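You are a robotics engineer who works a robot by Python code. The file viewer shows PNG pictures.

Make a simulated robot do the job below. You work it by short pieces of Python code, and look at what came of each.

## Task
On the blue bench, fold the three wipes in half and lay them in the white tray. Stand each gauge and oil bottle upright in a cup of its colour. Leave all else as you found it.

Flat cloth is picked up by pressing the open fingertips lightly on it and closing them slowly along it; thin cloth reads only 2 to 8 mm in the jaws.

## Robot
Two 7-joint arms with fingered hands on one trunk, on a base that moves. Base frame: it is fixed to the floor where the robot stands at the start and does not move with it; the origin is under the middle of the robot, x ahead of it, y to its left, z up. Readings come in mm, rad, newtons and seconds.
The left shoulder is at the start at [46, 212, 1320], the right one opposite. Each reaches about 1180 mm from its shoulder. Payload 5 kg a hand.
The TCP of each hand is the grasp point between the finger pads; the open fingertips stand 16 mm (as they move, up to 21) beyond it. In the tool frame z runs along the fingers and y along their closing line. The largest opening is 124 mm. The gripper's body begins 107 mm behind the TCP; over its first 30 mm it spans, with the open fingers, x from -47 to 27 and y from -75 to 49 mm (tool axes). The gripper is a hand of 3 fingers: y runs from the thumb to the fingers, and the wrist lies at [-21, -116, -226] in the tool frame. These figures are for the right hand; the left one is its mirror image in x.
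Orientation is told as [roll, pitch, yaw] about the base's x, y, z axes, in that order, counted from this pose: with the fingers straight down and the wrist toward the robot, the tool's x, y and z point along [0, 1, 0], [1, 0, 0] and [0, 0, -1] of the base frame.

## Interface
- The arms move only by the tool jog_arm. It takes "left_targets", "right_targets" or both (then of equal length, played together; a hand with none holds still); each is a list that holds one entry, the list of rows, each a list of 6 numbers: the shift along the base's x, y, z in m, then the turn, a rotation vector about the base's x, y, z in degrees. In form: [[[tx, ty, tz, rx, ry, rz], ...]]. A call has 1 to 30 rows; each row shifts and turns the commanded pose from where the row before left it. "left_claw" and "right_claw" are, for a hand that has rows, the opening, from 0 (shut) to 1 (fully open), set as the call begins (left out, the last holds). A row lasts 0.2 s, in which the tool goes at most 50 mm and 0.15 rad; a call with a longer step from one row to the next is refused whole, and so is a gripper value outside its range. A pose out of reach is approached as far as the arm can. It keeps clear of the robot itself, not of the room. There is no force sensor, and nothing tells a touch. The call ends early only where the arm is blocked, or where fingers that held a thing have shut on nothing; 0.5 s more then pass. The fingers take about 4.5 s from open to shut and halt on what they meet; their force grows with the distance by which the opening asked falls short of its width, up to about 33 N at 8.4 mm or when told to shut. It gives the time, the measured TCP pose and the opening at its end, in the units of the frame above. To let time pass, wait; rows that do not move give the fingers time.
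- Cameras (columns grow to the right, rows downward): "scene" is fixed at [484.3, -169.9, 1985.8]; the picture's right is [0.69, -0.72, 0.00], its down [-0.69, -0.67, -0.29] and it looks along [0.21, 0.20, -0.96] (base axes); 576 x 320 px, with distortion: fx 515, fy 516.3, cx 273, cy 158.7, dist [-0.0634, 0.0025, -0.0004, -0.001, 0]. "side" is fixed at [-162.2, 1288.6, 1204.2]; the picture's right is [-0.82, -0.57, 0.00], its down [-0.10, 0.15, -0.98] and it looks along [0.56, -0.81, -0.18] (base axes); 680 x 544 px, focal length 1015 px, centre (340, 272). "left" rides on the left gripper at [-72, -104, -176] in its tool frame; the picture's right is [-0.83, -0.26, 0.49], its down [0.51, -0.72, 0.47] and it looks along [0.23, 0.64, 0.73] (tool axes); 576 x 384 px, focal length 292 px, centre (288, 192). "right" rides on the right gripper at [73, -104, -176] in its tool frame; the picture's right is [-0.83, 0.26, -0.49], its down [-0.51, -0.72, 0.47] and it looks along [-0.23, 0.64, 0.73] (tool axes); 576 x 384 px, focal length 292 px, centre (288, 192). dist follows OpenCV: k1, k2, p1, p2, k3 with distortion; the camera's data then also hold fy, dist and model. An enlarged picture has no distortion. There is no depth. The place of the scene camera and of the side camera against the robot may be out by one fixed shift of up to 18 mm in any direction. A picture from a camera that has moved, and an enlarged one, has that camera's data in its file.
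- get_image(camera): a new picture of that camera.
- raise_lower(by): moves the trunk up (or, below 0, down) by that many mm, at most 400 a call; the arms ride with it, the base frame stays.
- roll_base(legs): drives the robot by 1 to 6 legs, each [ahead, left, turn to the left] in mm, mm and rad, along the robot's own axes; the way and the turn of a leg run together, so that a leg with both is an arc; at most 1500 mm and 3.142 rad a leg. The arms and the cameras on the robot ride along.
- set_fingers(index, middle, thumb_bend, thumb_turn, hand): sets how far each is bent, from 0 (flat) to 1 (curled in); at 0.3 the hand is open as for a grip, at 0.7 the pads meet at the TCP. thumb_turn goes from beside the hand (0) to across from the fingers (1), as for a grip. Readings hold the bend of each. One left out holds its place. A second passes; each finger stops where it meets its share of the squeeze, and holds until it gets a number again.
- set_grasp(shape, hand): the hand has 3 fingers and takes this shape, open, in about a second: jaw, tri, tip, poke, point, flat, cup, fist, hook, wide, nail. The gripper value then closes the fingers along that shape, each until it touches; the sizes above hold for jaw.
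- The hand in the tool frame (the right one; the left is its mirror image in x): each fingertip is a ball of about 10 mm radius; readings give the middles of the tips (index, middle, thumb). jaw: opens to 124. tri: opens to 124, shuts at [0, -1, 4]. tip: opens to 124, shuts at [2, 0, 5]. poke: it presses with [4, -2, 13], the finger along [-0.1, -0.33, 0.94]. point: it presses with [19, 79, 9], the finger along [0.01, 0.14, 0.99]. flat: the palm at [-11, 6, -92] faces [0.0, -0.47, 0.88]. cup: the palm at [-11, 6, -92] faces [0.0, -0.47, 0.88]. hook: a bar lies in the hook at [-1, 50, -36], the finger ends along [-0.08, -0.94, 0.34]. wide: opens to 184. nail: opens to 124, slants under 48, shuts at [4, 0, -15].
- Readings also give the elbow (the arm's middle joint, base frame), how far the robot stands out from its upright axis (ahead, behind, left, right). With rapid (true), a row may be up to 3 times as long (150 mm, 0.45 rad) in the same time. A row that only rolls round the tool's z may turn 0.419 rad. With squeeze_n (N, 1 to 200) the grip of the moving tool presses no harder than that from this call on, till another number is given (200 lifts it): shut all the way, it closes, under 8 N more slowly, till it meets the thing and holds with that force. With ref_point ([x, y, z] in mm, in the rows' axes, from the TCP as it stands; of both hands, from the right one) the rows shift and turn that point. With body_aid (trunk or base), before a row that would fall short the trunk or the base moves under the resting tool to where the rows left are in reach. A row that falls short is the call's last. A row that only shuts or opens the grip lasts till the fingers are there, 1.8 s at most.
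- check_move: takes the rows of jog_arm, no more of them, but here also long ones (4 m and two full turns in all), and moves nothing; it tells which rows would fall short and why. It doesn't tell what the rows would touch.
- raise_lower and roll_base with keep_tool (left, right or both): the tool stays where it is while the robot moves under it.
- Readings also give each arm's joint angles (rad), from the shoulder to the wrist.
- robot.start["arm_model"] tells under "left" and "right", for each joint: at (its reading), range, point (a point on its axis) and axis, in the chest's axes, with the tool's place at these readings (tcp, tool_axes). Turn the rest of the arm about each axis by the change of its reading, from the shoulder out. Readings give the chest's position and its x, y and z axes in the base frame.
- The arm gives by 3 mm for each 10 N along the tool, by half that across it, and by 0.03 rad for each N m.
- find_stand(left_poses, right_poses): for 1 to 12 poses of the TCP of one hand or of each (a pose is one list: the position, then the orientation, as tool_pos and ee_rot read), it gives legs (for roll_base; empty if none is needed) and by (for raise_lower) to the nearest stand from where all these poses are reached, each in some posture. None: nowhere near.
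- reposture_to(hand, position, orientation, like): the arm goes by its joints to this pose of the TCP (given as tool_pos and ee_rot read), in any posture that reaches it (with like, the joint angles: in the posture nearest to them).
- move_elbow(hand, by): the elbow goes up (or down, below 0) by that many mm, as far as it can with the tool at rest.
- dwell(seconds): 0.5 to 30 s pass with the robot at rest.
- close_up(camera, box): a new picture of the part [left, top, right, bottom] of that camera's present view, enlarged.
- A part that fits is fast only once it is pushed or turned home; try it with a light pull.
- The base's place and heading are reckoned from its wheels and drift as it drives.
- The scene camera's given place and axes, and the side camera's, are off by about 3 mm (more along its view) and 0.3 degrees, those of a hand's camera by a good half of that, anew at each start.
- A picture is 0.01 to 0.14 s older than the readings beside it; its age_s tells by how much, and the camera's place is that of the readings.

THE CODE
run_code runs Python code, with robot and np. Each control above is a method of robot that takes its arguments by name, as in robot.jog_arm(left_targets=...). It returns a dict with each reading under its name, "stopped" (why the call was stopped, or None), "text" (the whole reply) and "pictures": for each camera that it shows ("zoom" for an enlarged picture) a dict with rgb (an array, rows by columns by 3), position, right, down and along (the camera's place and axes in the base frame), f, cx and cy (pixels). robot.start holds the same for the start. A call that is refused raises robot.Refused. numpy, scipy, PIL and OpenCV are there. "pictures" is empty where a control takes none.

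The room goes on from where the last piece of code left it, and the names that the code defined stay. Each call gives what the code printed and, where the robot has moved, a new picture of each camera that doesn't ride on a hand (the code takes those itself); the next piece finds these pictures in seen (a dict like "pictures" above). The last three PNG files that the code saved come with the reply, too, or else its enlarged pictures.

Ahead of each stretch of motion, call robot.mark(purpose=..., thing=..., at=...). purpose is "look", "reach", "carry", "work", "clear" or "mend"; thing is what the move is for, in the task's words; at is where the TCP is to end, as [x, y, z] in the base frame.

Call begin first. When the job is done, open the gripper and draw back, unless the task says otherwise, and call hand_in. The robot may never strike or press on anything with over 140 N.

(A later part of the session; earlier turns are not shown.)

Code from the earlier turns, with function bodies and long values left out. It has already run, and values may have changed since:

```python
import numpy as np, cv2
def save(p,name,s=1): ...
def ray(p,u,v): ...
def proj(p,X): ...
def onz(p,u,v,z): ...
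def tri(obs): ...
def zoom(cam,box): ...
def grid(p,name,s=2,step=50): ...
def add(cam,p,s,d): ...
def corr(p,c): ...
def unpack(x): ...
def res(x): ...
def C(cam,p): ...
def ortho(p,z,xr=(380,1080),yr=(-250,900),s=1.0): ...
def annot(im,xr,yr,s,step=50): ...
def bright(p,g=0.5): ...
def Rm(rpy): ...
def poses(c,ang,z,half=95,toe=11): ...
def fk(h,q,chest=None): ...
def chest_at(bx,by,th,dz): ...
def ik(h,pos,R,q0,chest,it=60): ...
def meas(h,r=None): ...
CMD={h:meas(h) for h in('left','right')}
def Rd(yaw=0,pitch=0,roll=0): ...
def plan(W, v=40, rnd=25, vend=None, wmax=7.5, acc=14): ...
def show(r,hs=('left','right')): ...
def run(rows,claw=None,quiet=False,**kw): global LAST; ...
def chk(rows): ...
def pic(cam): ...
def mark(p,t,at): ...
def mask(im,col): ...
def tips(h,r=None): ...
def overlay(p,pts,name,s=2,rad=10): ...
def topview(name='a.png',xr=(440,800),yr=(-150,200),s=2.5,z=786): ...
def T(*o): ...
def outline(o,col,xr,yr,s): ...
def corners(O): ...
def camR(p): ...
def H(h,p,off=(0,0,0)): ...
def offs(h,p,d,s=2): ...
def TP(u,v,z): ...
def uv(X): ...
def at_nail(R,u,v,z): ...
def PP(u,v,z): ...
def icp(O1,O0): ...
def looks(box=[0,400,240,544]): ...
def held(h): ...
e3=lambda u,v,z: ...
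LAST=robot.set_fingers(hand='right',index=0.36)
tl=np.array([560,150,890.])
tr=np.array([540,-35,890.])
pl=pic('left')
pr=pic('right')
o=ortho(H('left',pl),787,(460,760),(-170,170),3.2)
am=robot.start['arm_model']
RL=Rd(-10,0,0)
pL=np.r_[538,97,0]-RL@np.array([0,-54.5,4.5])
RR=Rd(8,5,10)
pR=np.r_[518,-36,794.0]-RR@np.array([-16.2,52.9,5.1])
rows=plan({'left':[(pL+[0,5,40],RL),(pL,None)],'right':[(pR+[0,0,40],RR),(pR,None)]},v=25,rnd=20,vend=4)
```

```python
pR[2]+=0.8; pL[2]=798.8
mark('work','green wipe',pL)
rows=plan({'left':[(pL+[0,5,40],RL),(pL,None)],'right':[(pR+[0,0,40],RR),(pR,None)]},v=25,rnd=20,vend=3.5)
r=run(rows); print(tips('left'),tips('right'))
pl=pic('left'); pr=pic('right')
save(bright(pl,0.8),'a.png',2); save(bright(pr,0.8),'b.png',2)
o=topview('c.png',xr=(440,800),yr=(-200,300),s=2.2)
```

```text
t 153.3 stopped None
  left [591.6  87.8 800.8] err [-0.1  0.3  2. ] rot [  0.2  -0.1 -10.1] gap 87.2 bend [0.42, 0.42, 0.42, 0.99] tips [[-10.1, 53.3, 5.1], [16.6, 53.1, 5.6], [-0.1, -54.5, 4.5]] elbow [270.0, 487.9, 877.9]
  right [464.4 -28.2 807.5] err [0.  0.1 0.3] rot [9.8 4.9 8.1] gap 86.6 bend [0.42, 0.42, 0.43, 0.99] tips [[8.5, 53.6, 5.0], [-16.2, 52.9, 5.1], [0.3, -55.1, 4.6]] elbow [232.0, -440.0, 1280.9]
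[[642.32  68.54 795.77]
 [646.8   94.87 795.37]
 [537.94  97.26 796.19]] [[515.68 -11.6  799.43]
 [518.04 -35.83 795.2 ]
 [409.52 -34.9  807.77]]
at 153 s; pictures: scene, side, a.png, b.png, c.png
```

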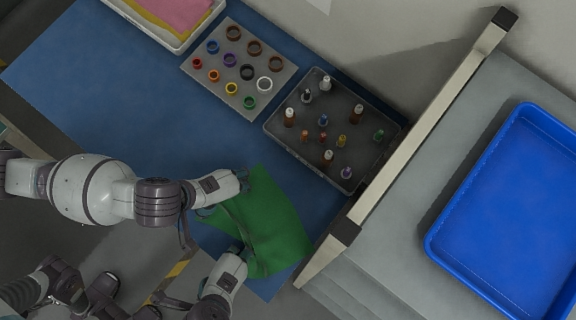

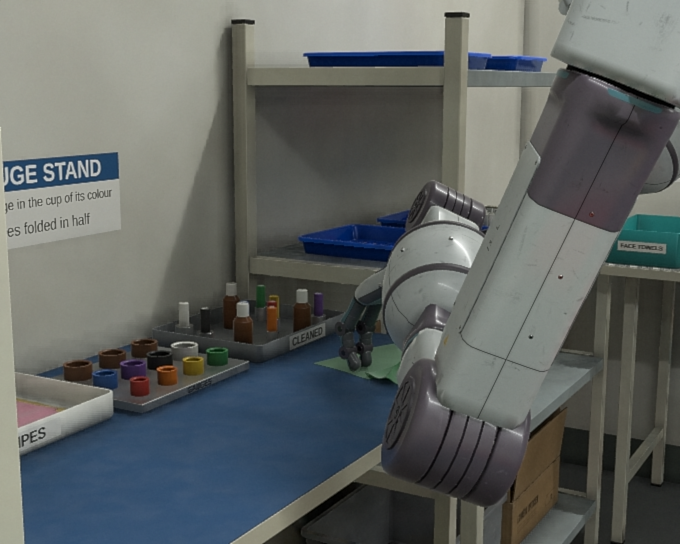

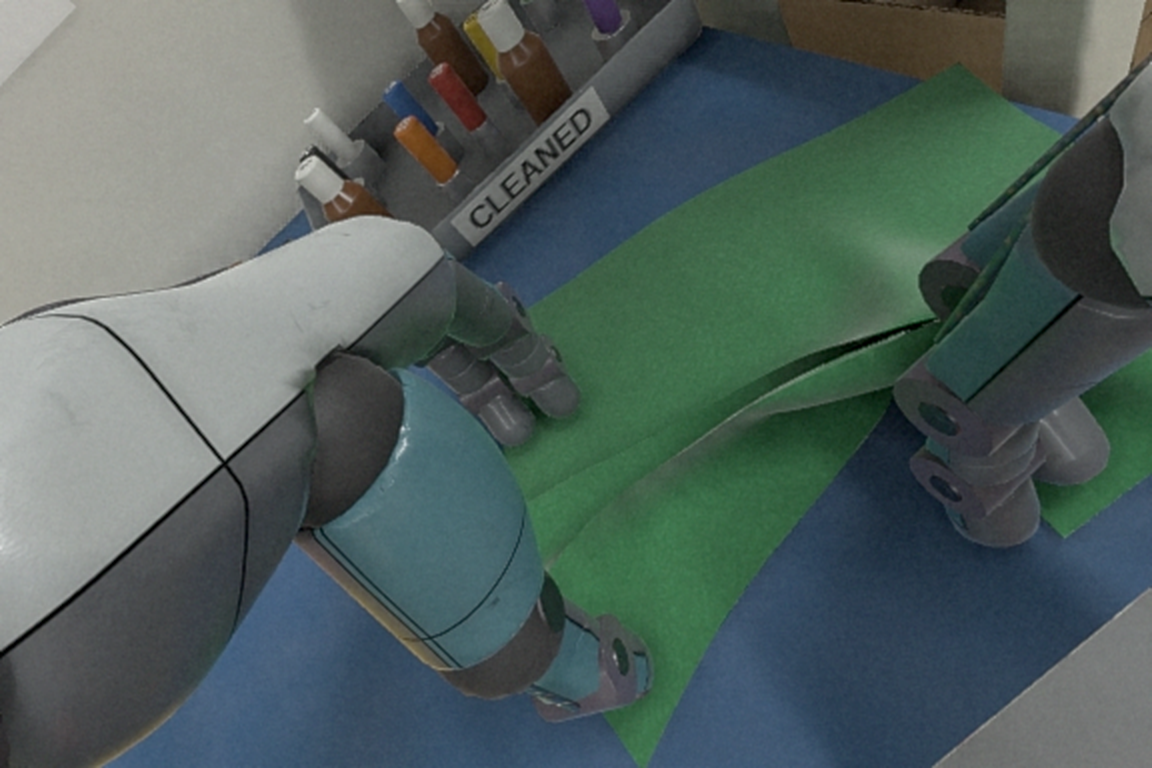

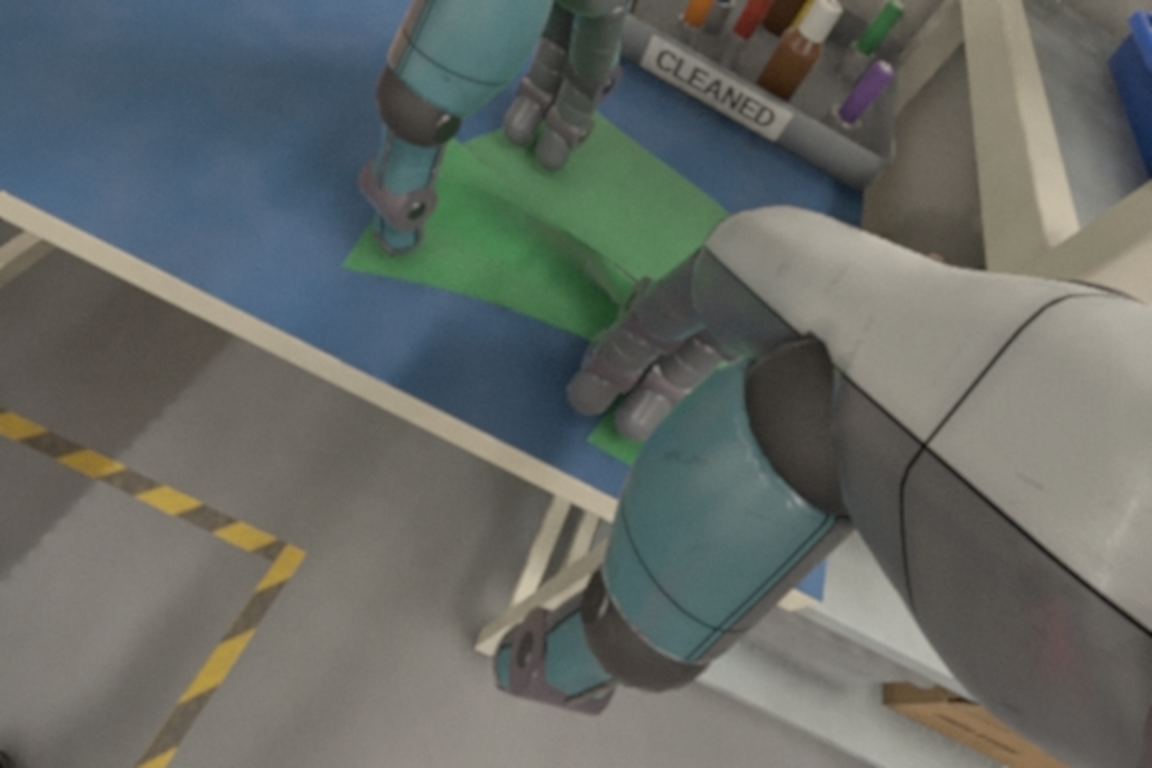

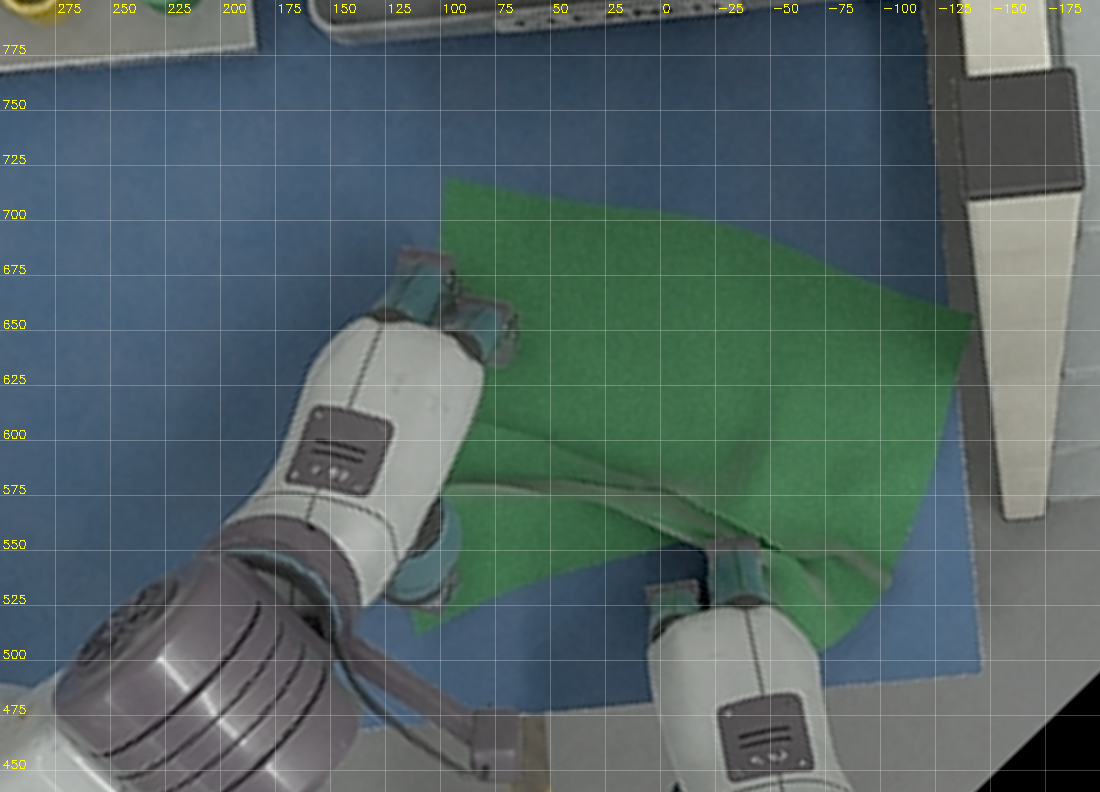

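```python
RL2=Rd(-4.5,0,0); pL2=np.r_[520,174,0]-RL2@np.array([0,-72,2]); pL2[2]=798.2
pl0=CMD['left'][0]; pr0=CMD['right'][0]
mark('work','green wipe',pL2)
rows=plan({'left':[(pl0+[2,6,-0.3],None),(pL2,RL2)],'right':[(pr0+[0,0,-1.2],None),(pr0+[0,0,-1.2],None)]},v=9,rnd=0,acc=4); print(len(rows['left']))
r=run(rows,claw={'left':1.0,'right':None}); print(tips('left'),tips('right'))
pl=pic('left'); pr=pic('right')
save(bright(pl,0.8),'a.png',2); save(bright(pr,0.8),'b.png',2)
o=topview('c.png',xr=(440,800),yr=(-200,300),s=2.2)
```

```text
11
t 155.9 stopped None
  left [591.4 168.6 799.7] err [-0.4  0.2  1.5] rot [-0.2 -0.2 -5. ] gap 115.7 bend [0.31, 0.31, 0.33, 0.97] tips [[-7.7, 71.3, 4.1], [14.9, 70.5, 5.2], [0.4, -72.3, 1.7]] elbow [245.2, 548.0, 877.0]
  right [464.9 -27.5 806.3] err [0.5 0.8 0.3] rot [9.8 4.9 8.1] gap 86.6 bend [0.42, 0.42, 0.43, 0.99] tips [[8.5, 53.6, 5.0], [-16.2, 52.9, 5.1], [0.3, -55.1, 4.6]] elbow [232.1, -439.0, 1278.9]
[[661.78 154.72 795.92]
 [662.95 177.3  794.72]
 [519.41 175.27 797.71]] [[516.18 -10.9  798.23]
 [518.54 -35.13 794.  ]
 [410.02 -34.2  806.57]]
at 157 s; pictures: scene, side, a.png, b.png, c.png
```

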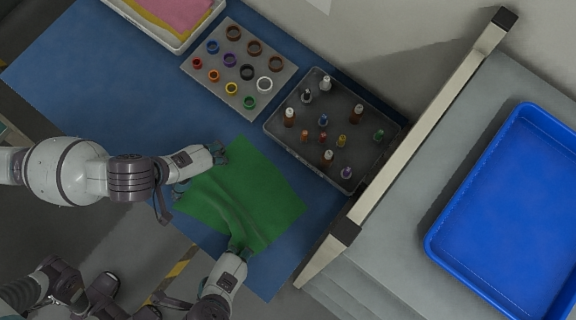

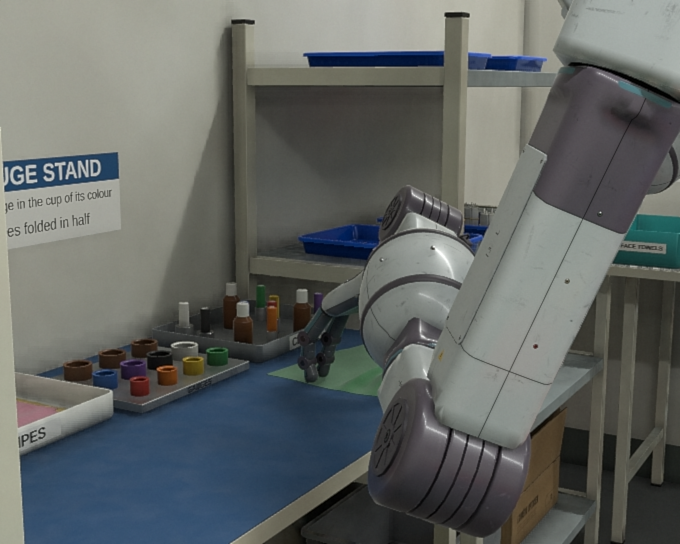

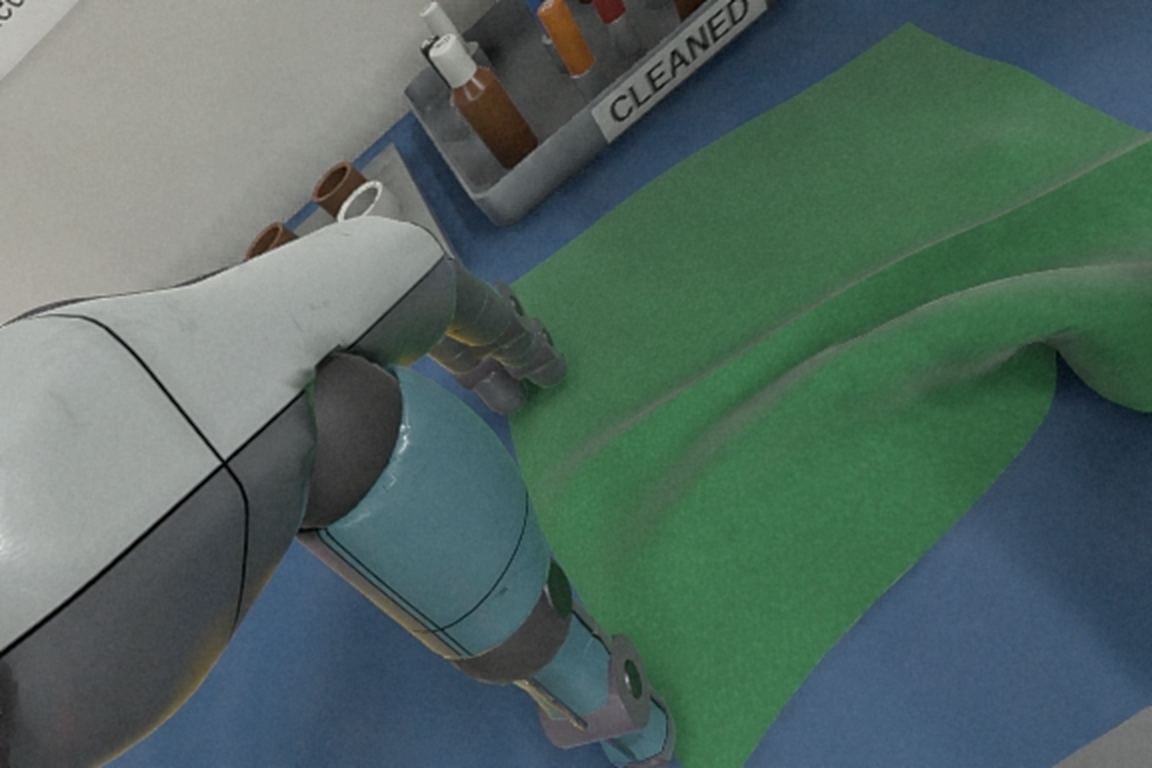

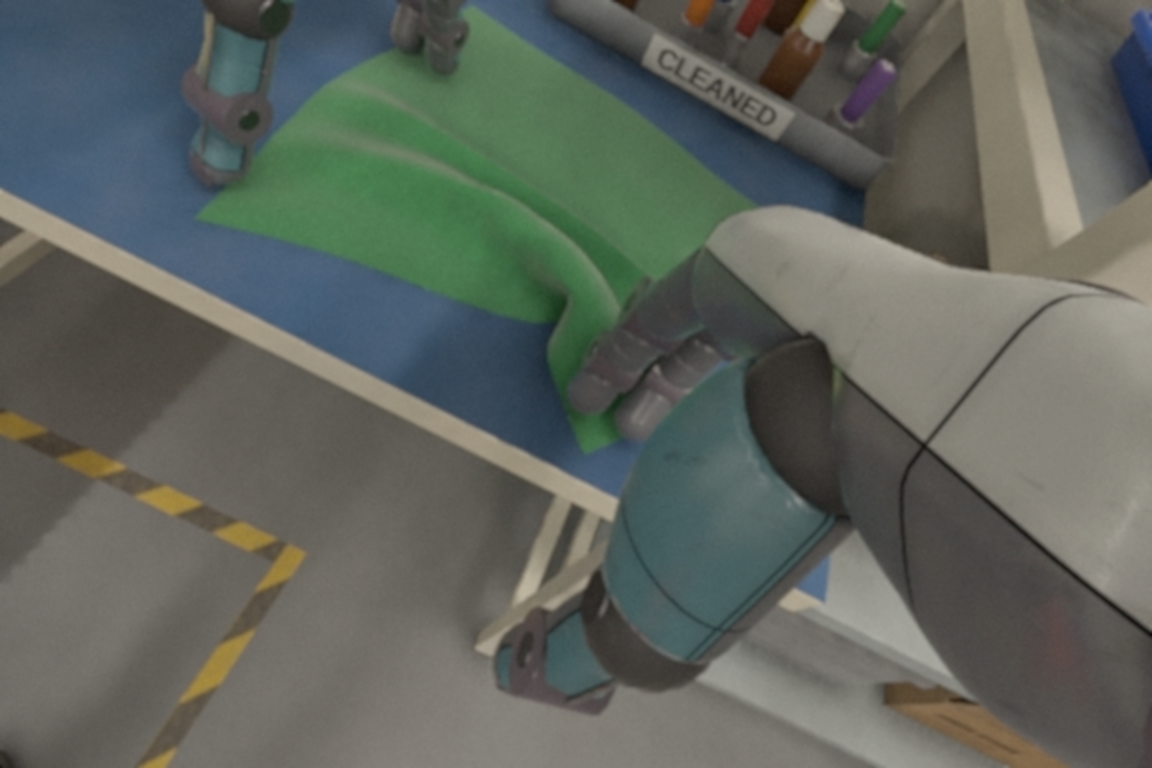

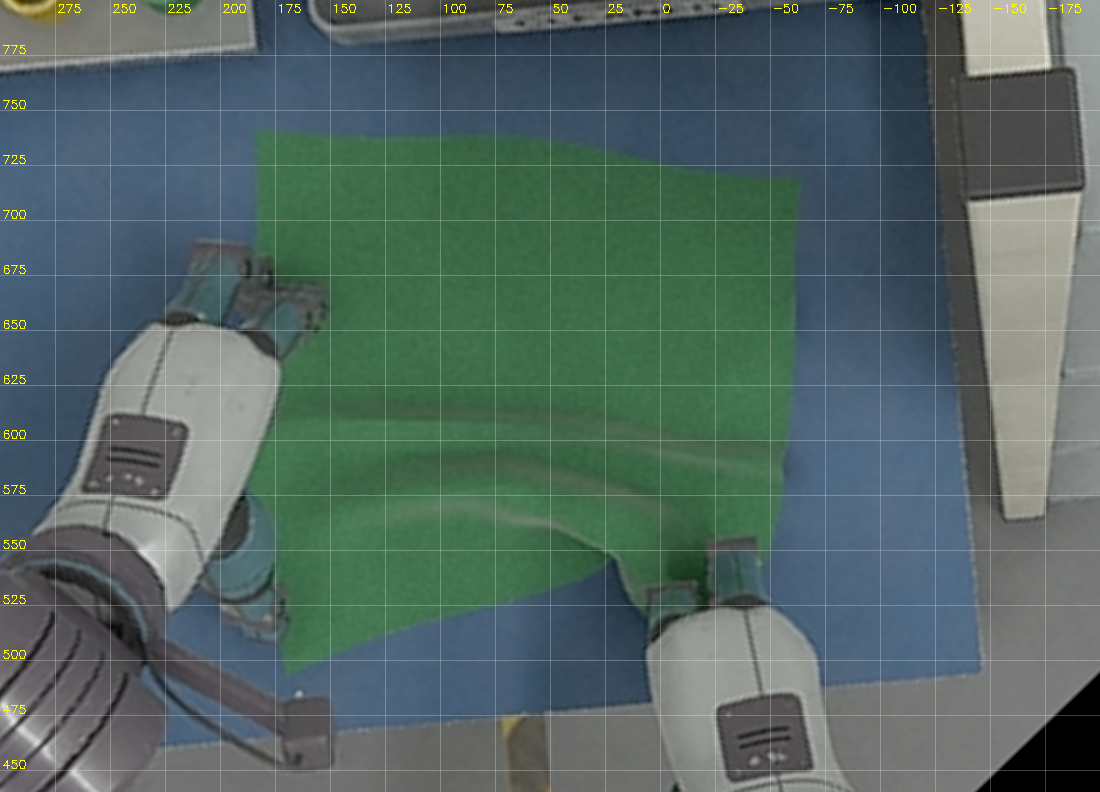

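```python
zs=zoom('scene',[165,120,320,265]); cs=C('scene',zs); hl=H('left',pl); hr=H('right',pr)
xr=(480,760); yr=(-80,210)
for z,n in ((787,'a.png'),(800,'b.png')):
    o1=annot(bright(ortho(cs,z,xr,yr,2.4),0.7),xr,yr,2.4,25); o2=annot(bright(ortho(hl,z,xr,yr,2.4),0.7),xr,yr,2.4,25)
    save(np.hstack([o1 if isinstance(o1,np.ndarray) else np.array(o1),o2 if isinstance(o2,np.ndarray) else np.array(o2)]),n)
print(hl['position'],cs['position'])
save(bright(zoom('side',[250,320,400,410]),0.8),'c.png',1.7)
```

```text
[480.8 106.5 975.6] [ 489.32 -167.88 1982.04]
at 160 s; pictures: a.png, b.png, c.png
```

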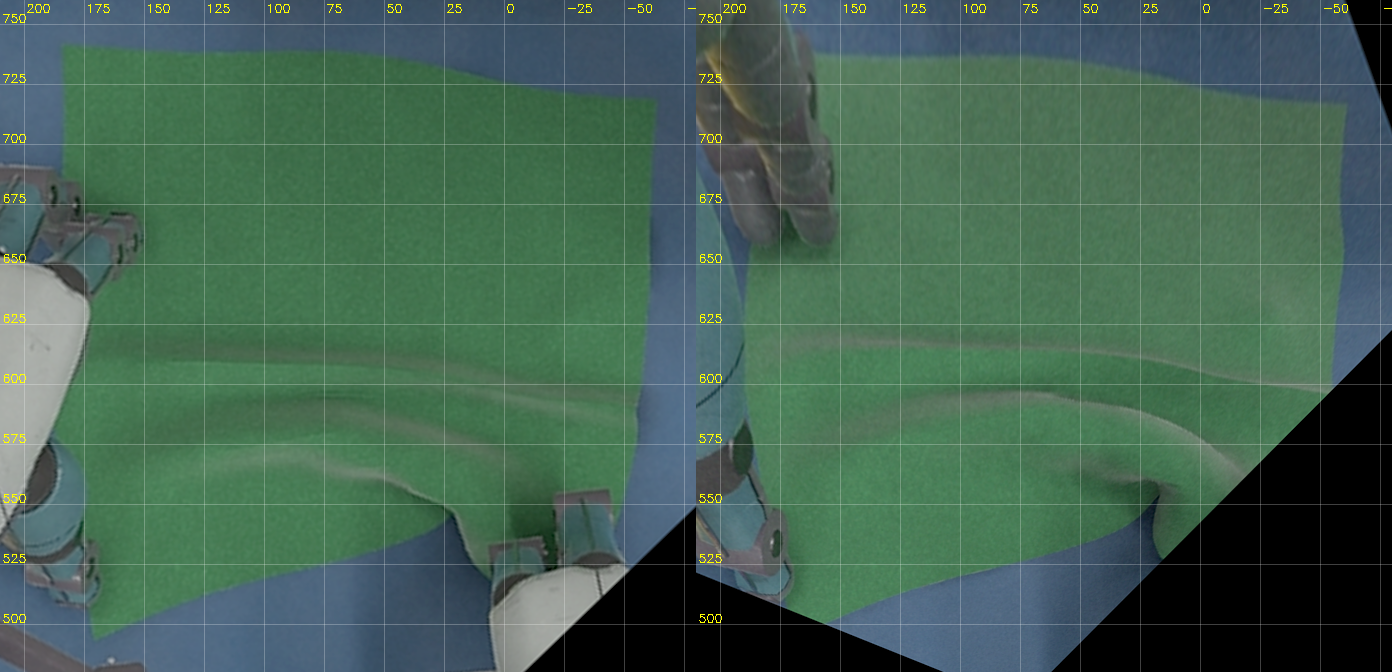

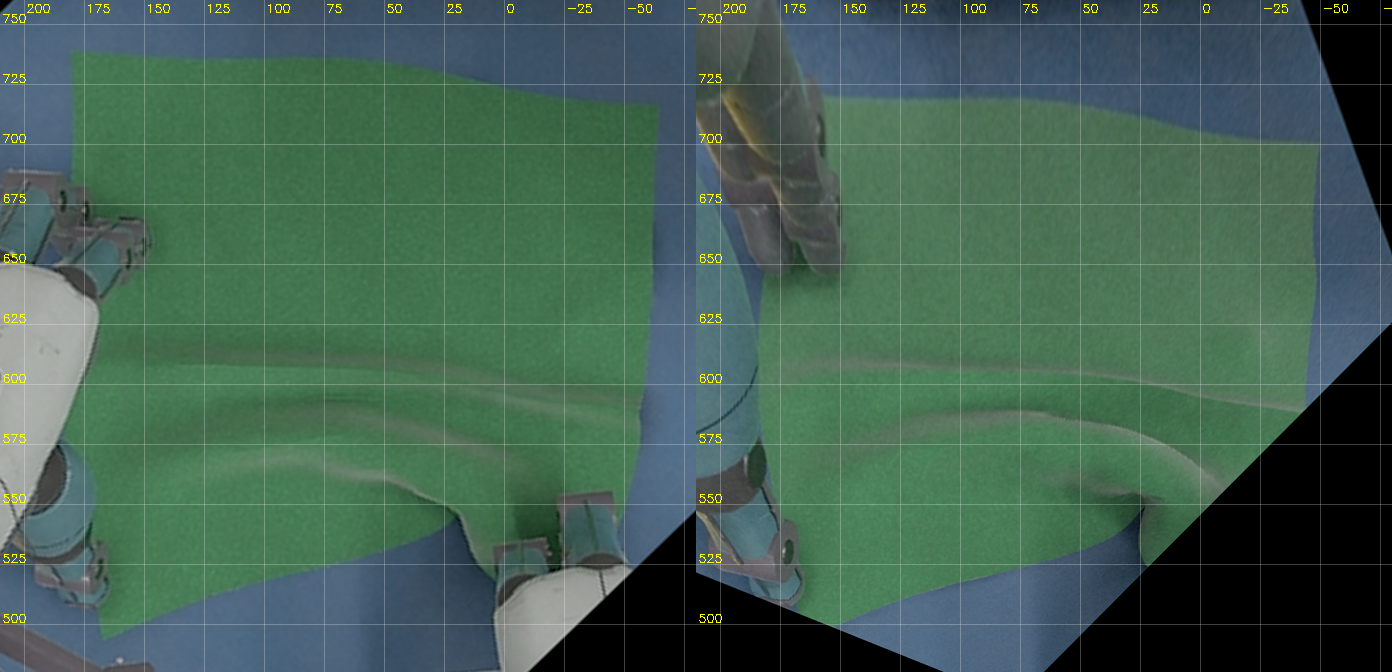

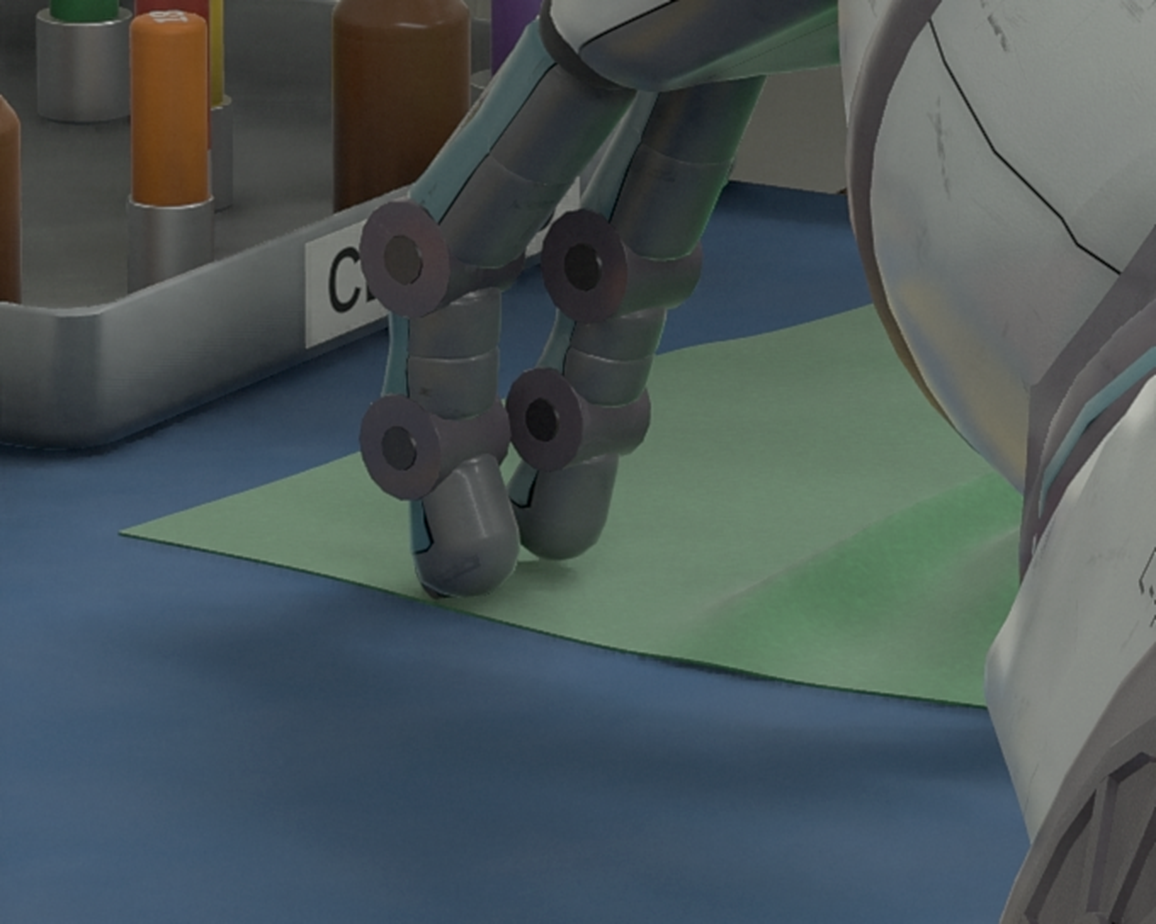

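```python
gl=np.array([613.5,152,797.8]); gr=np.array([597.5,-24,799.0]); RL=Rd(-10,-0.4); RR=Rd(0,-1)
pl0=CMD['left'][0]; pr0=CMD['right'][0]
mark('reach','green wipe',gr)
ra=plan({'left':[(pl0+[0,0,10],None)],'right':[(pr0+[0,0,10],None)]},v=10,rnd=0,acc=10,vend=30)
run(ra,quiet=True)
rows=plan({'left':[(pl0+[6,-4,32],None),(gl+[0,0,36],RL),(gl+[0,0,16],None)],'right':[(pr0+[10,0,42],None),(gr+[-10,0,48],RR),(gr+[0,0,20],None)]},v=18,rnd=22,acc=10,vend=6); chk(rows)
r=run(rows,claw=0.335)
pl=pic('left'); pr=pic('right')
save(bright(pl,0.8),'a.png',2); save(bright(pr,0.8),'b.png',2)
o=topview('c.png',xr=(440,800),yr=(-200,300),s=2.2)
```

```text
12 rows: every row is in reach
left fingertips at the last pose, as now bent (base frame): [[681.0, 132.0, 810.0], [687.0, 155.0, 809.0], [542.0, 165.0, 811.0]]
right fingertips at the last pose, as now bent (base frame): [[651.0, -15.0, 815.0], [651.0, -40.0, 815.0], [544.0, -24.0, 814.0]]
t 163.6 stopped None
  left [613.1 152.  813.5] err [-0.4  0.  -0.3] rot [  0.1  -0.1 -10.1] gap 42.4 bend [0.57, 0.56, 0.56, 1.0] tips [[-8.5, 29.9, 4.8], [14.9, 31.4, 5.3], [-0.4, -31.1, 2.7]] elbow [272.1, 539.0, 886.1]
  right [598.3 -23.8 818.8] err [ 0.8  0.2 -0.2] rot [ 0.2 -1.3  0. ] gap 41.3 bend [0.57, 0.57, 0.57, 1.0] tips [[9.2, 30.4, 5.1], [-15.9, 29.9, 4.6], [-0.9, -30.9, 3.7]] elbow [270.8, -411.1, 1182.0]
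at 164 s; pictures: scene, side, a.png, b.png, c.png
```

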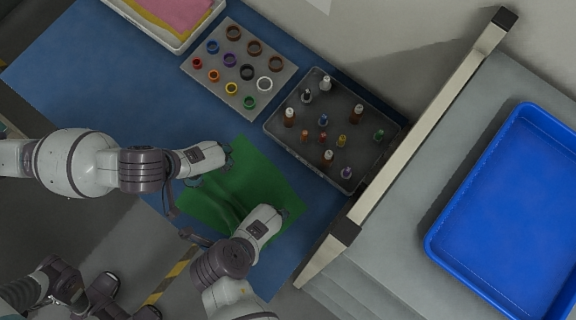

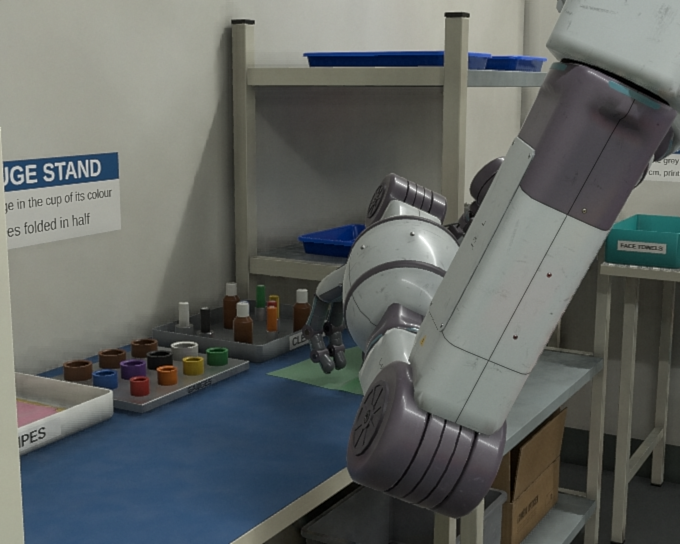

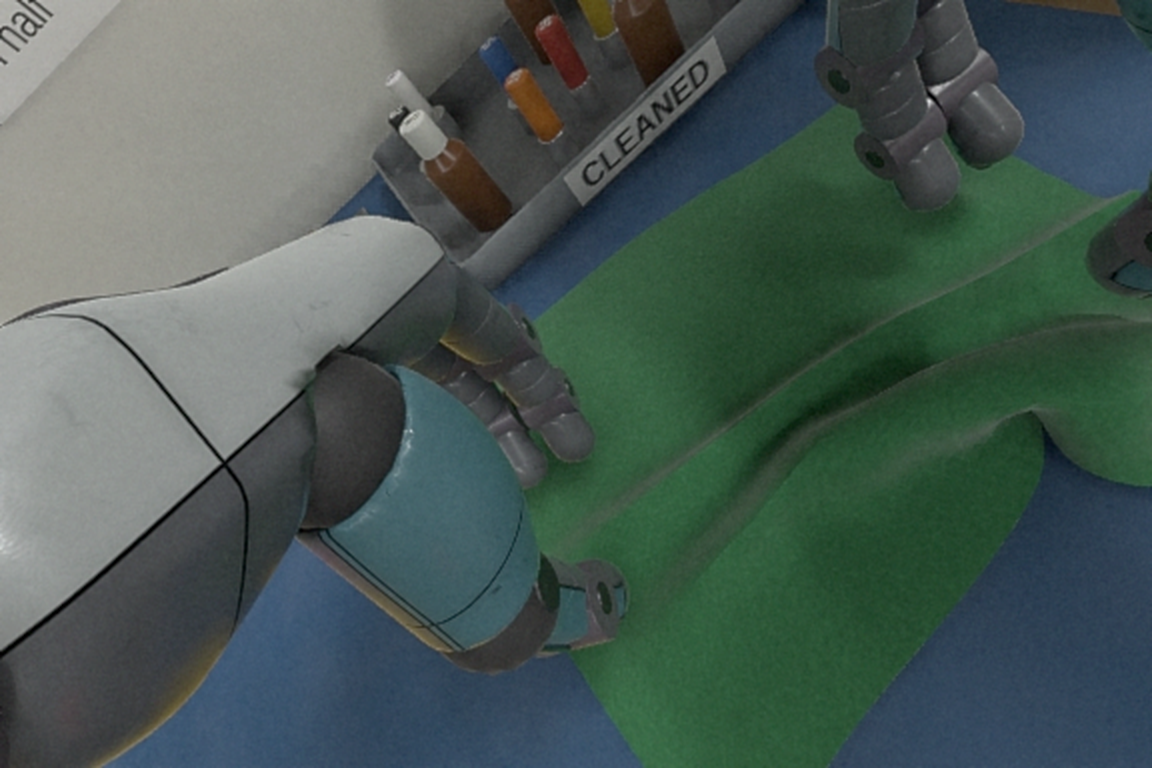

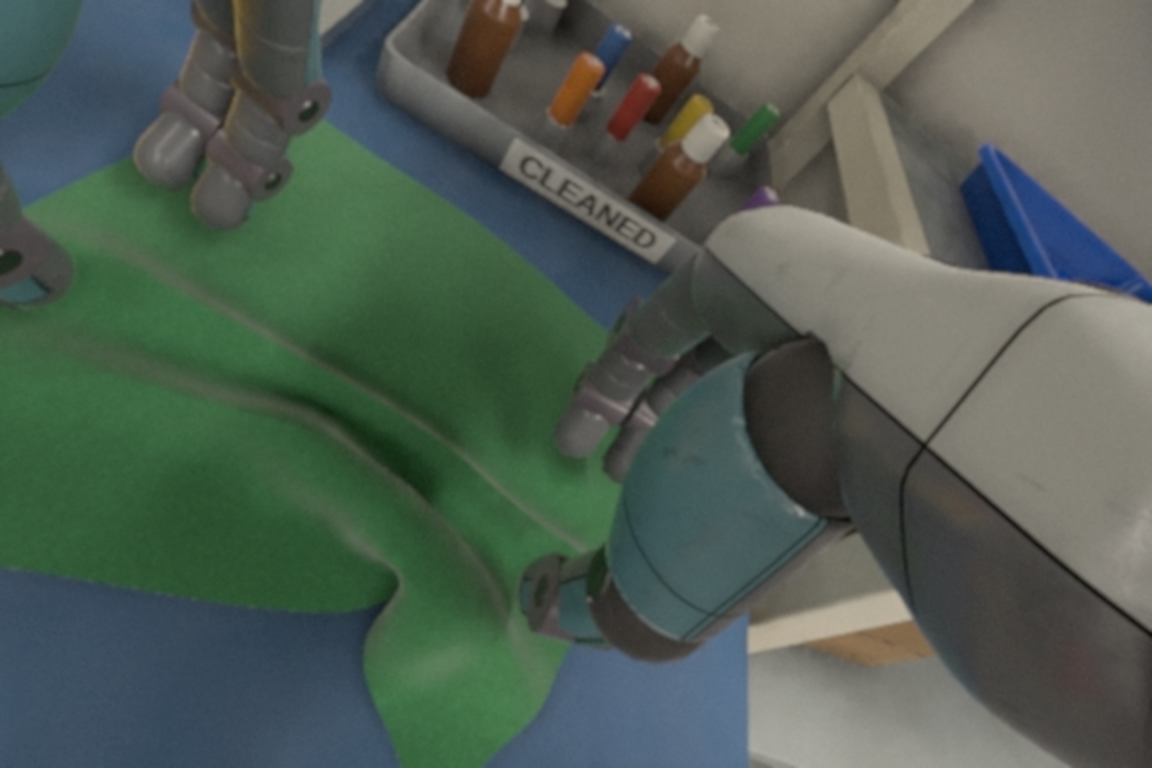

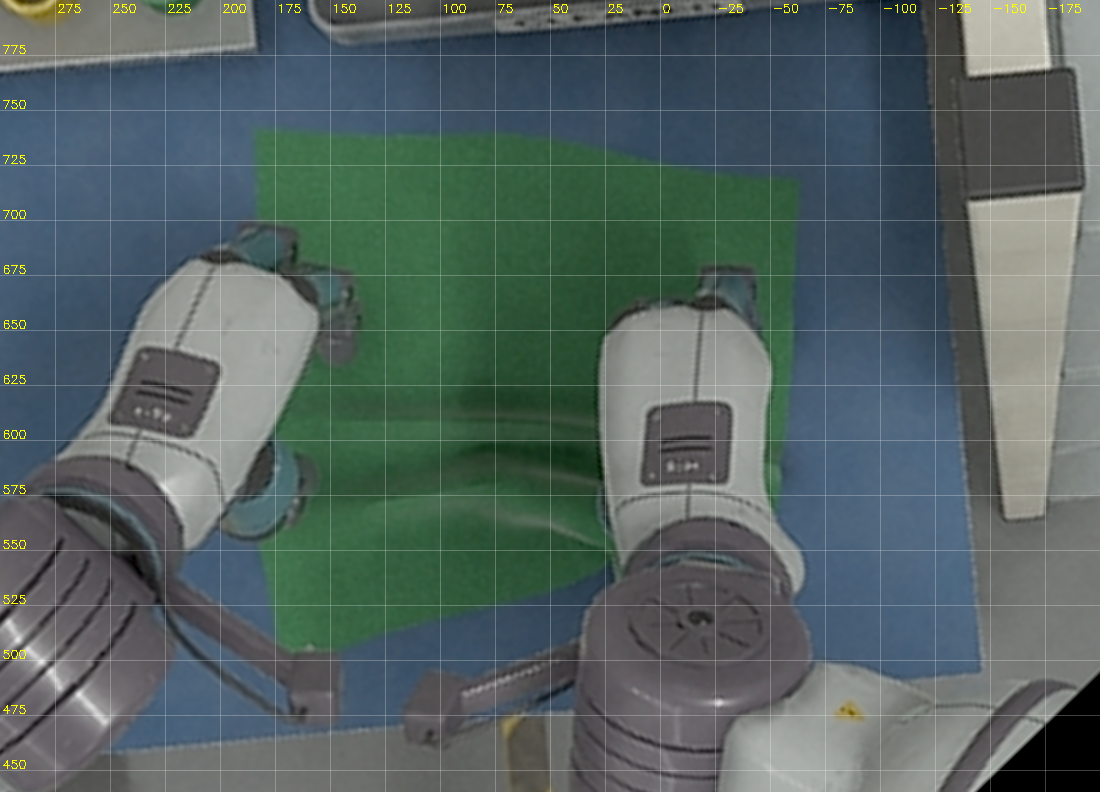

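```python
gl[2]=798.2
mark('work','green wipe',gr)
r=run(plan({'left':[(gl,None)],'right':[(gr,None)]},v=7,rnd=0,acc=6,vend=3))
LAST=robot.set_fingers(hand='right',index=.655,middle=.655,thumb_bend=.65); show(LAST)
save(bright(zoom('left',[380,30,576,200]),0.8),'a.png',1.7)
save(bright(zoom('right',[130,150,380,384]),0.8),'b.png',1.7)
```

```text
t 164.8 stopped None
  left [612.8 152.3 800.1] err [-0.7  0.3  1.9] rot [  0.1  -0.2 -10.1] gap 42.7 bend [0.57, 0.57, 0.56, 1.0] tips [[-8.5, 29.9, 4.8], [14.9, 31.4, 5.3], [-0.4, -31.1, 2.7]] elbow [265.1, 540.2, 884.0]
  right [597.8 -23.2 799.2] err [0.3 0.8 0.2] rot [ 0.2 -1.3  0. ] gap 41.3 bend [0.57, 0.57, 0.57, 1.0] tips [[9.2, 30.4, 5.1], [-15.9, 29.9, 4.6], [-0.9, -30.9, 3.7]] elbow [270.0, -407.9, 1169.9]
t 165.8 stopped None
  left [612.6 152.2 800.4] err [-0.9  0.2  2.2] rot [  0.   -0.2 -10.1] gap 41.0 bend [0.57, 0.57, 0.57, 1.0] tips [[-8.5, 29.9, 4.8], [14.9, 31.4, 5.3], [0.5, -30.9, 4.7]] elbow [265.1, 540.2, 884.0]
  right [597.7 -23.2 799.4] err [0.2 0.8 0.4] rot [ 0.2 -1.3  0. ] gap 22.2 bend [0.65, 0.65, 0.65, 1.0] tips [[9.4, 16.8, 5.0], [-15.2, 17.4, 5.2], [2.3, -18.6, 3.8]] elbow [270.0, -407.9, 1169.9]
at 166 s; pictures: scene, side, a.png, b.png
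```

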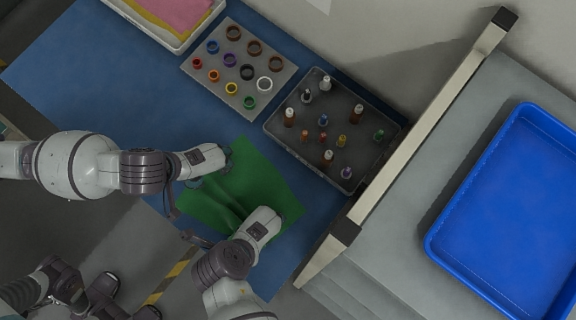

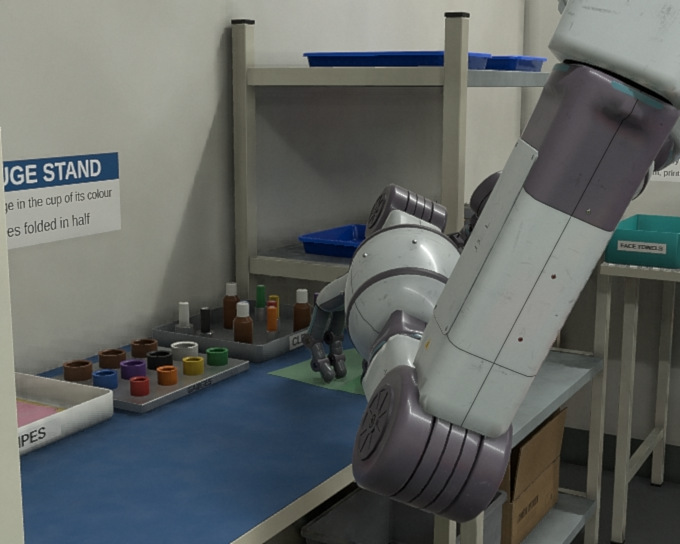

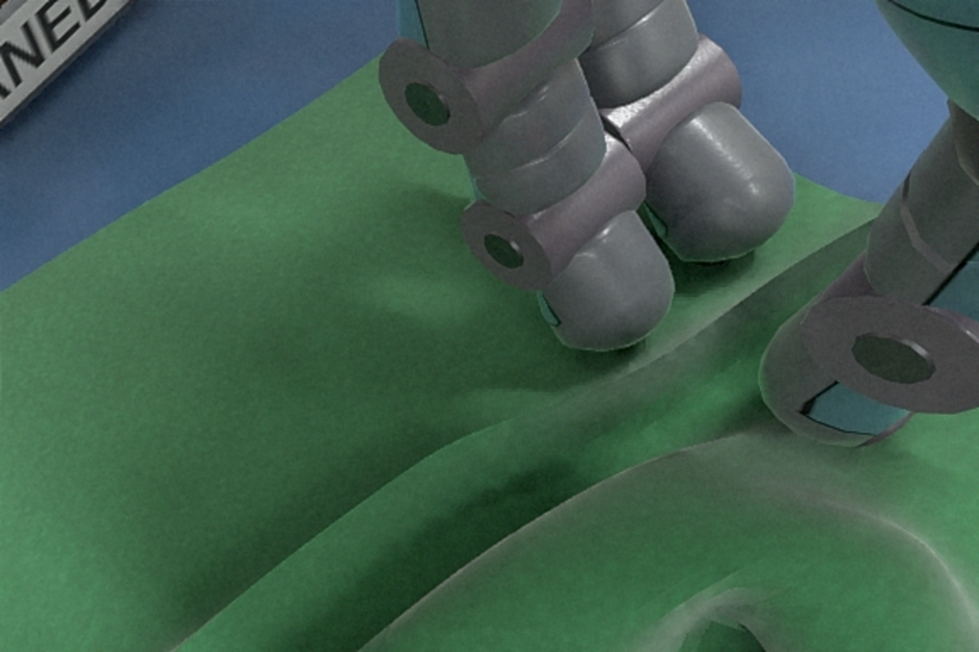

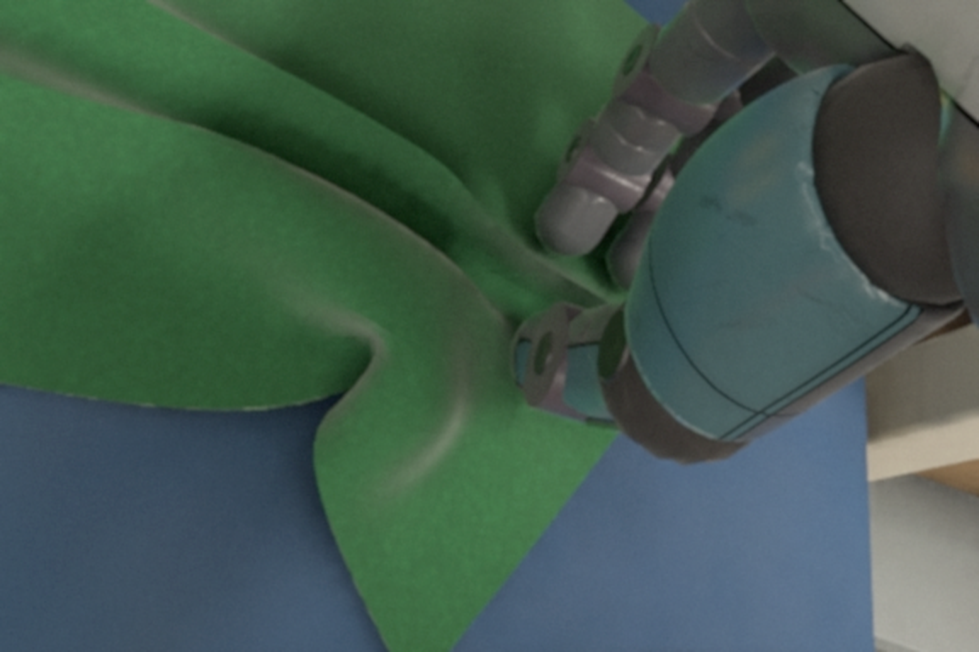

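```python
o=topview('c.png',xr=(470,770),yr=(-110,230),s=3)
zl=zoom('left',[440,70,560,170]); overlay(H('left',zl),tips('right'),'a.png',1.8)
print(tips('right'))
save(bright(zoom('left',[230,180,380,330]),0.8),'b.png',1.7)
```

```text
[[614.61 -13.78 794.83]
 [615.22 -38.38 794.54]
 [579.19 -20.88 795.18]]
at 166 s; pictures: c.png, a.png, b.png
```

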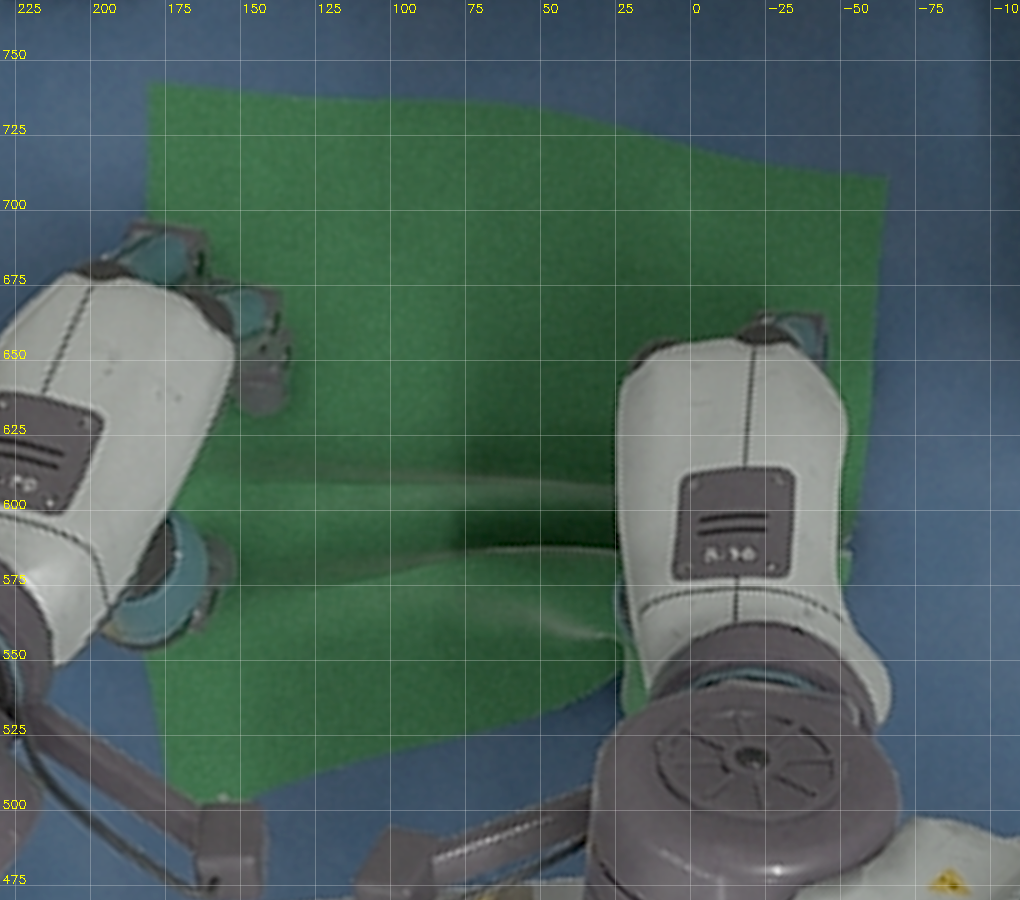

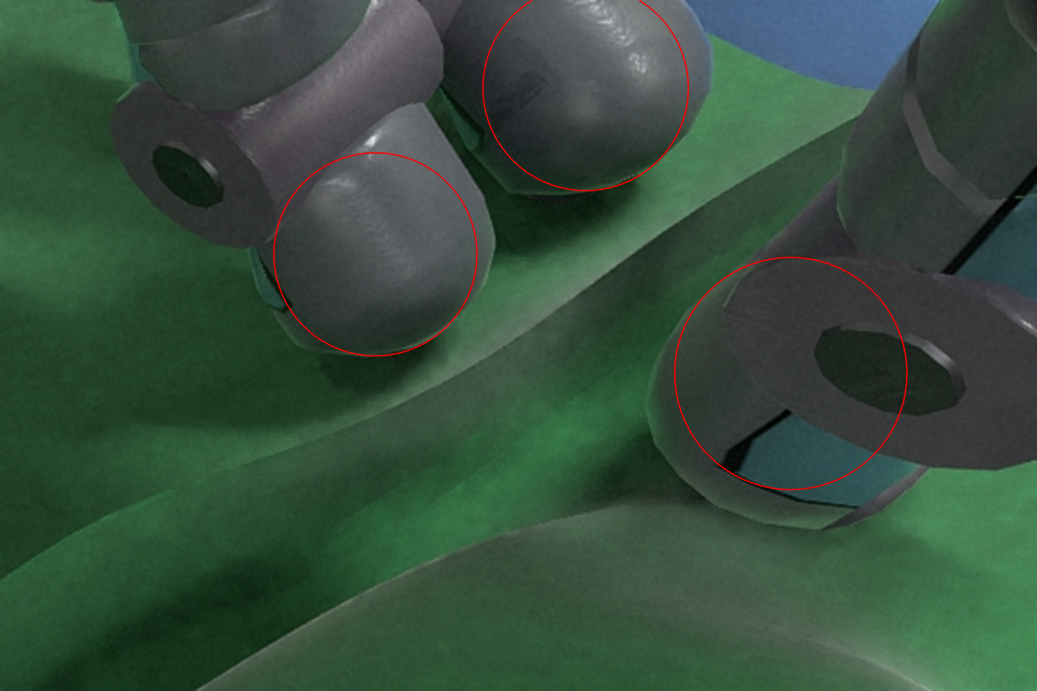

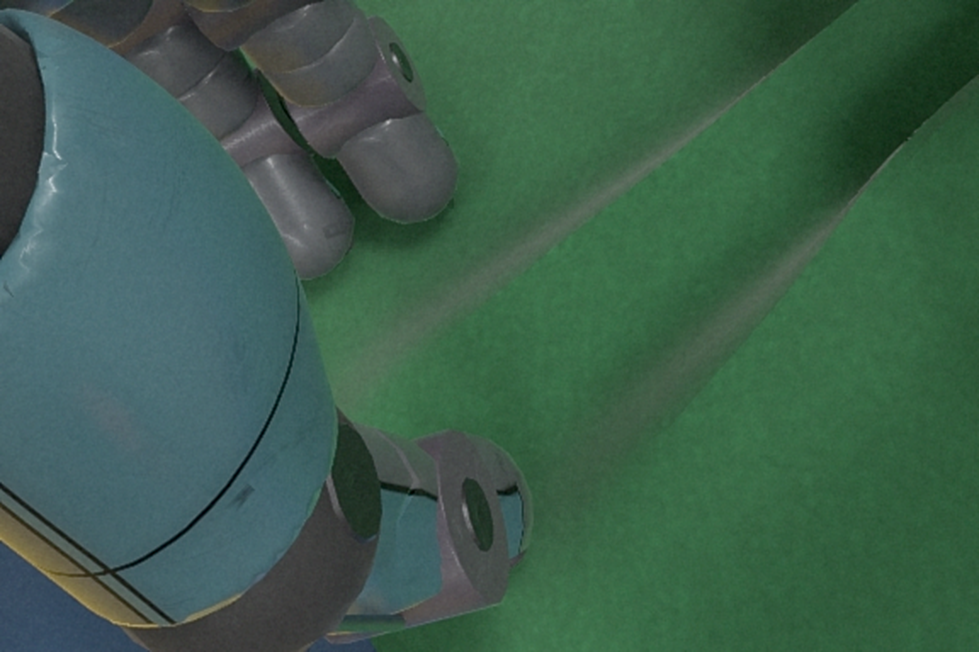

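```python
LAST=robot.set_fingers(hand='right',index=.725,middle=.725,thumb_bend=.725); show(LAST,['right']); print(held('right'))
save(bright(zoom('left',[380,30,576,200]),0.8),'a.png',1.7)
LAST=robot.set_fingers(hand='left',index=.655,middle=.655,thumb_bend=.65); show(LAST,['left'])
save(bright(zoom('right',[0,60,200,230]),0.8),'b.png',1.7)
o=topview('c.png',xr=(470,770),yr=(-110,230),s=3)
```

```text
t 166.7 stopped None
  right [597.8 -23.1 799.3] err [0.3 0.9 0.3] rot [ 0.2 -1.3  0. ] gap 5.3 bend [0.71, 0.72, 0.7, 1.0] tips [[9.3, 8.0, 4.7], [-16.2, 4.7, 1.4], [2.3, -11.2, 3.8]] elbow [270.0, -407.9, 1169.9]
(20.5, 24.5)
t 168.3 stopped None
  left [613.2 152.  800.2] err [-0.3  0.   2. ] rot [  0.   -0.2 -10.1] gap 11.5 bend [0.7, 0.65, 0.66, 1.0] tips [[-7.8, 9.5, 4.7], [15.0, 17.7, 5.0], [-2.0, -15.4, 3.1]] elbow [265.1, 540.2, 884.0]
at 168 s; pictures: scene, side, a.png, b.png, c.png
```

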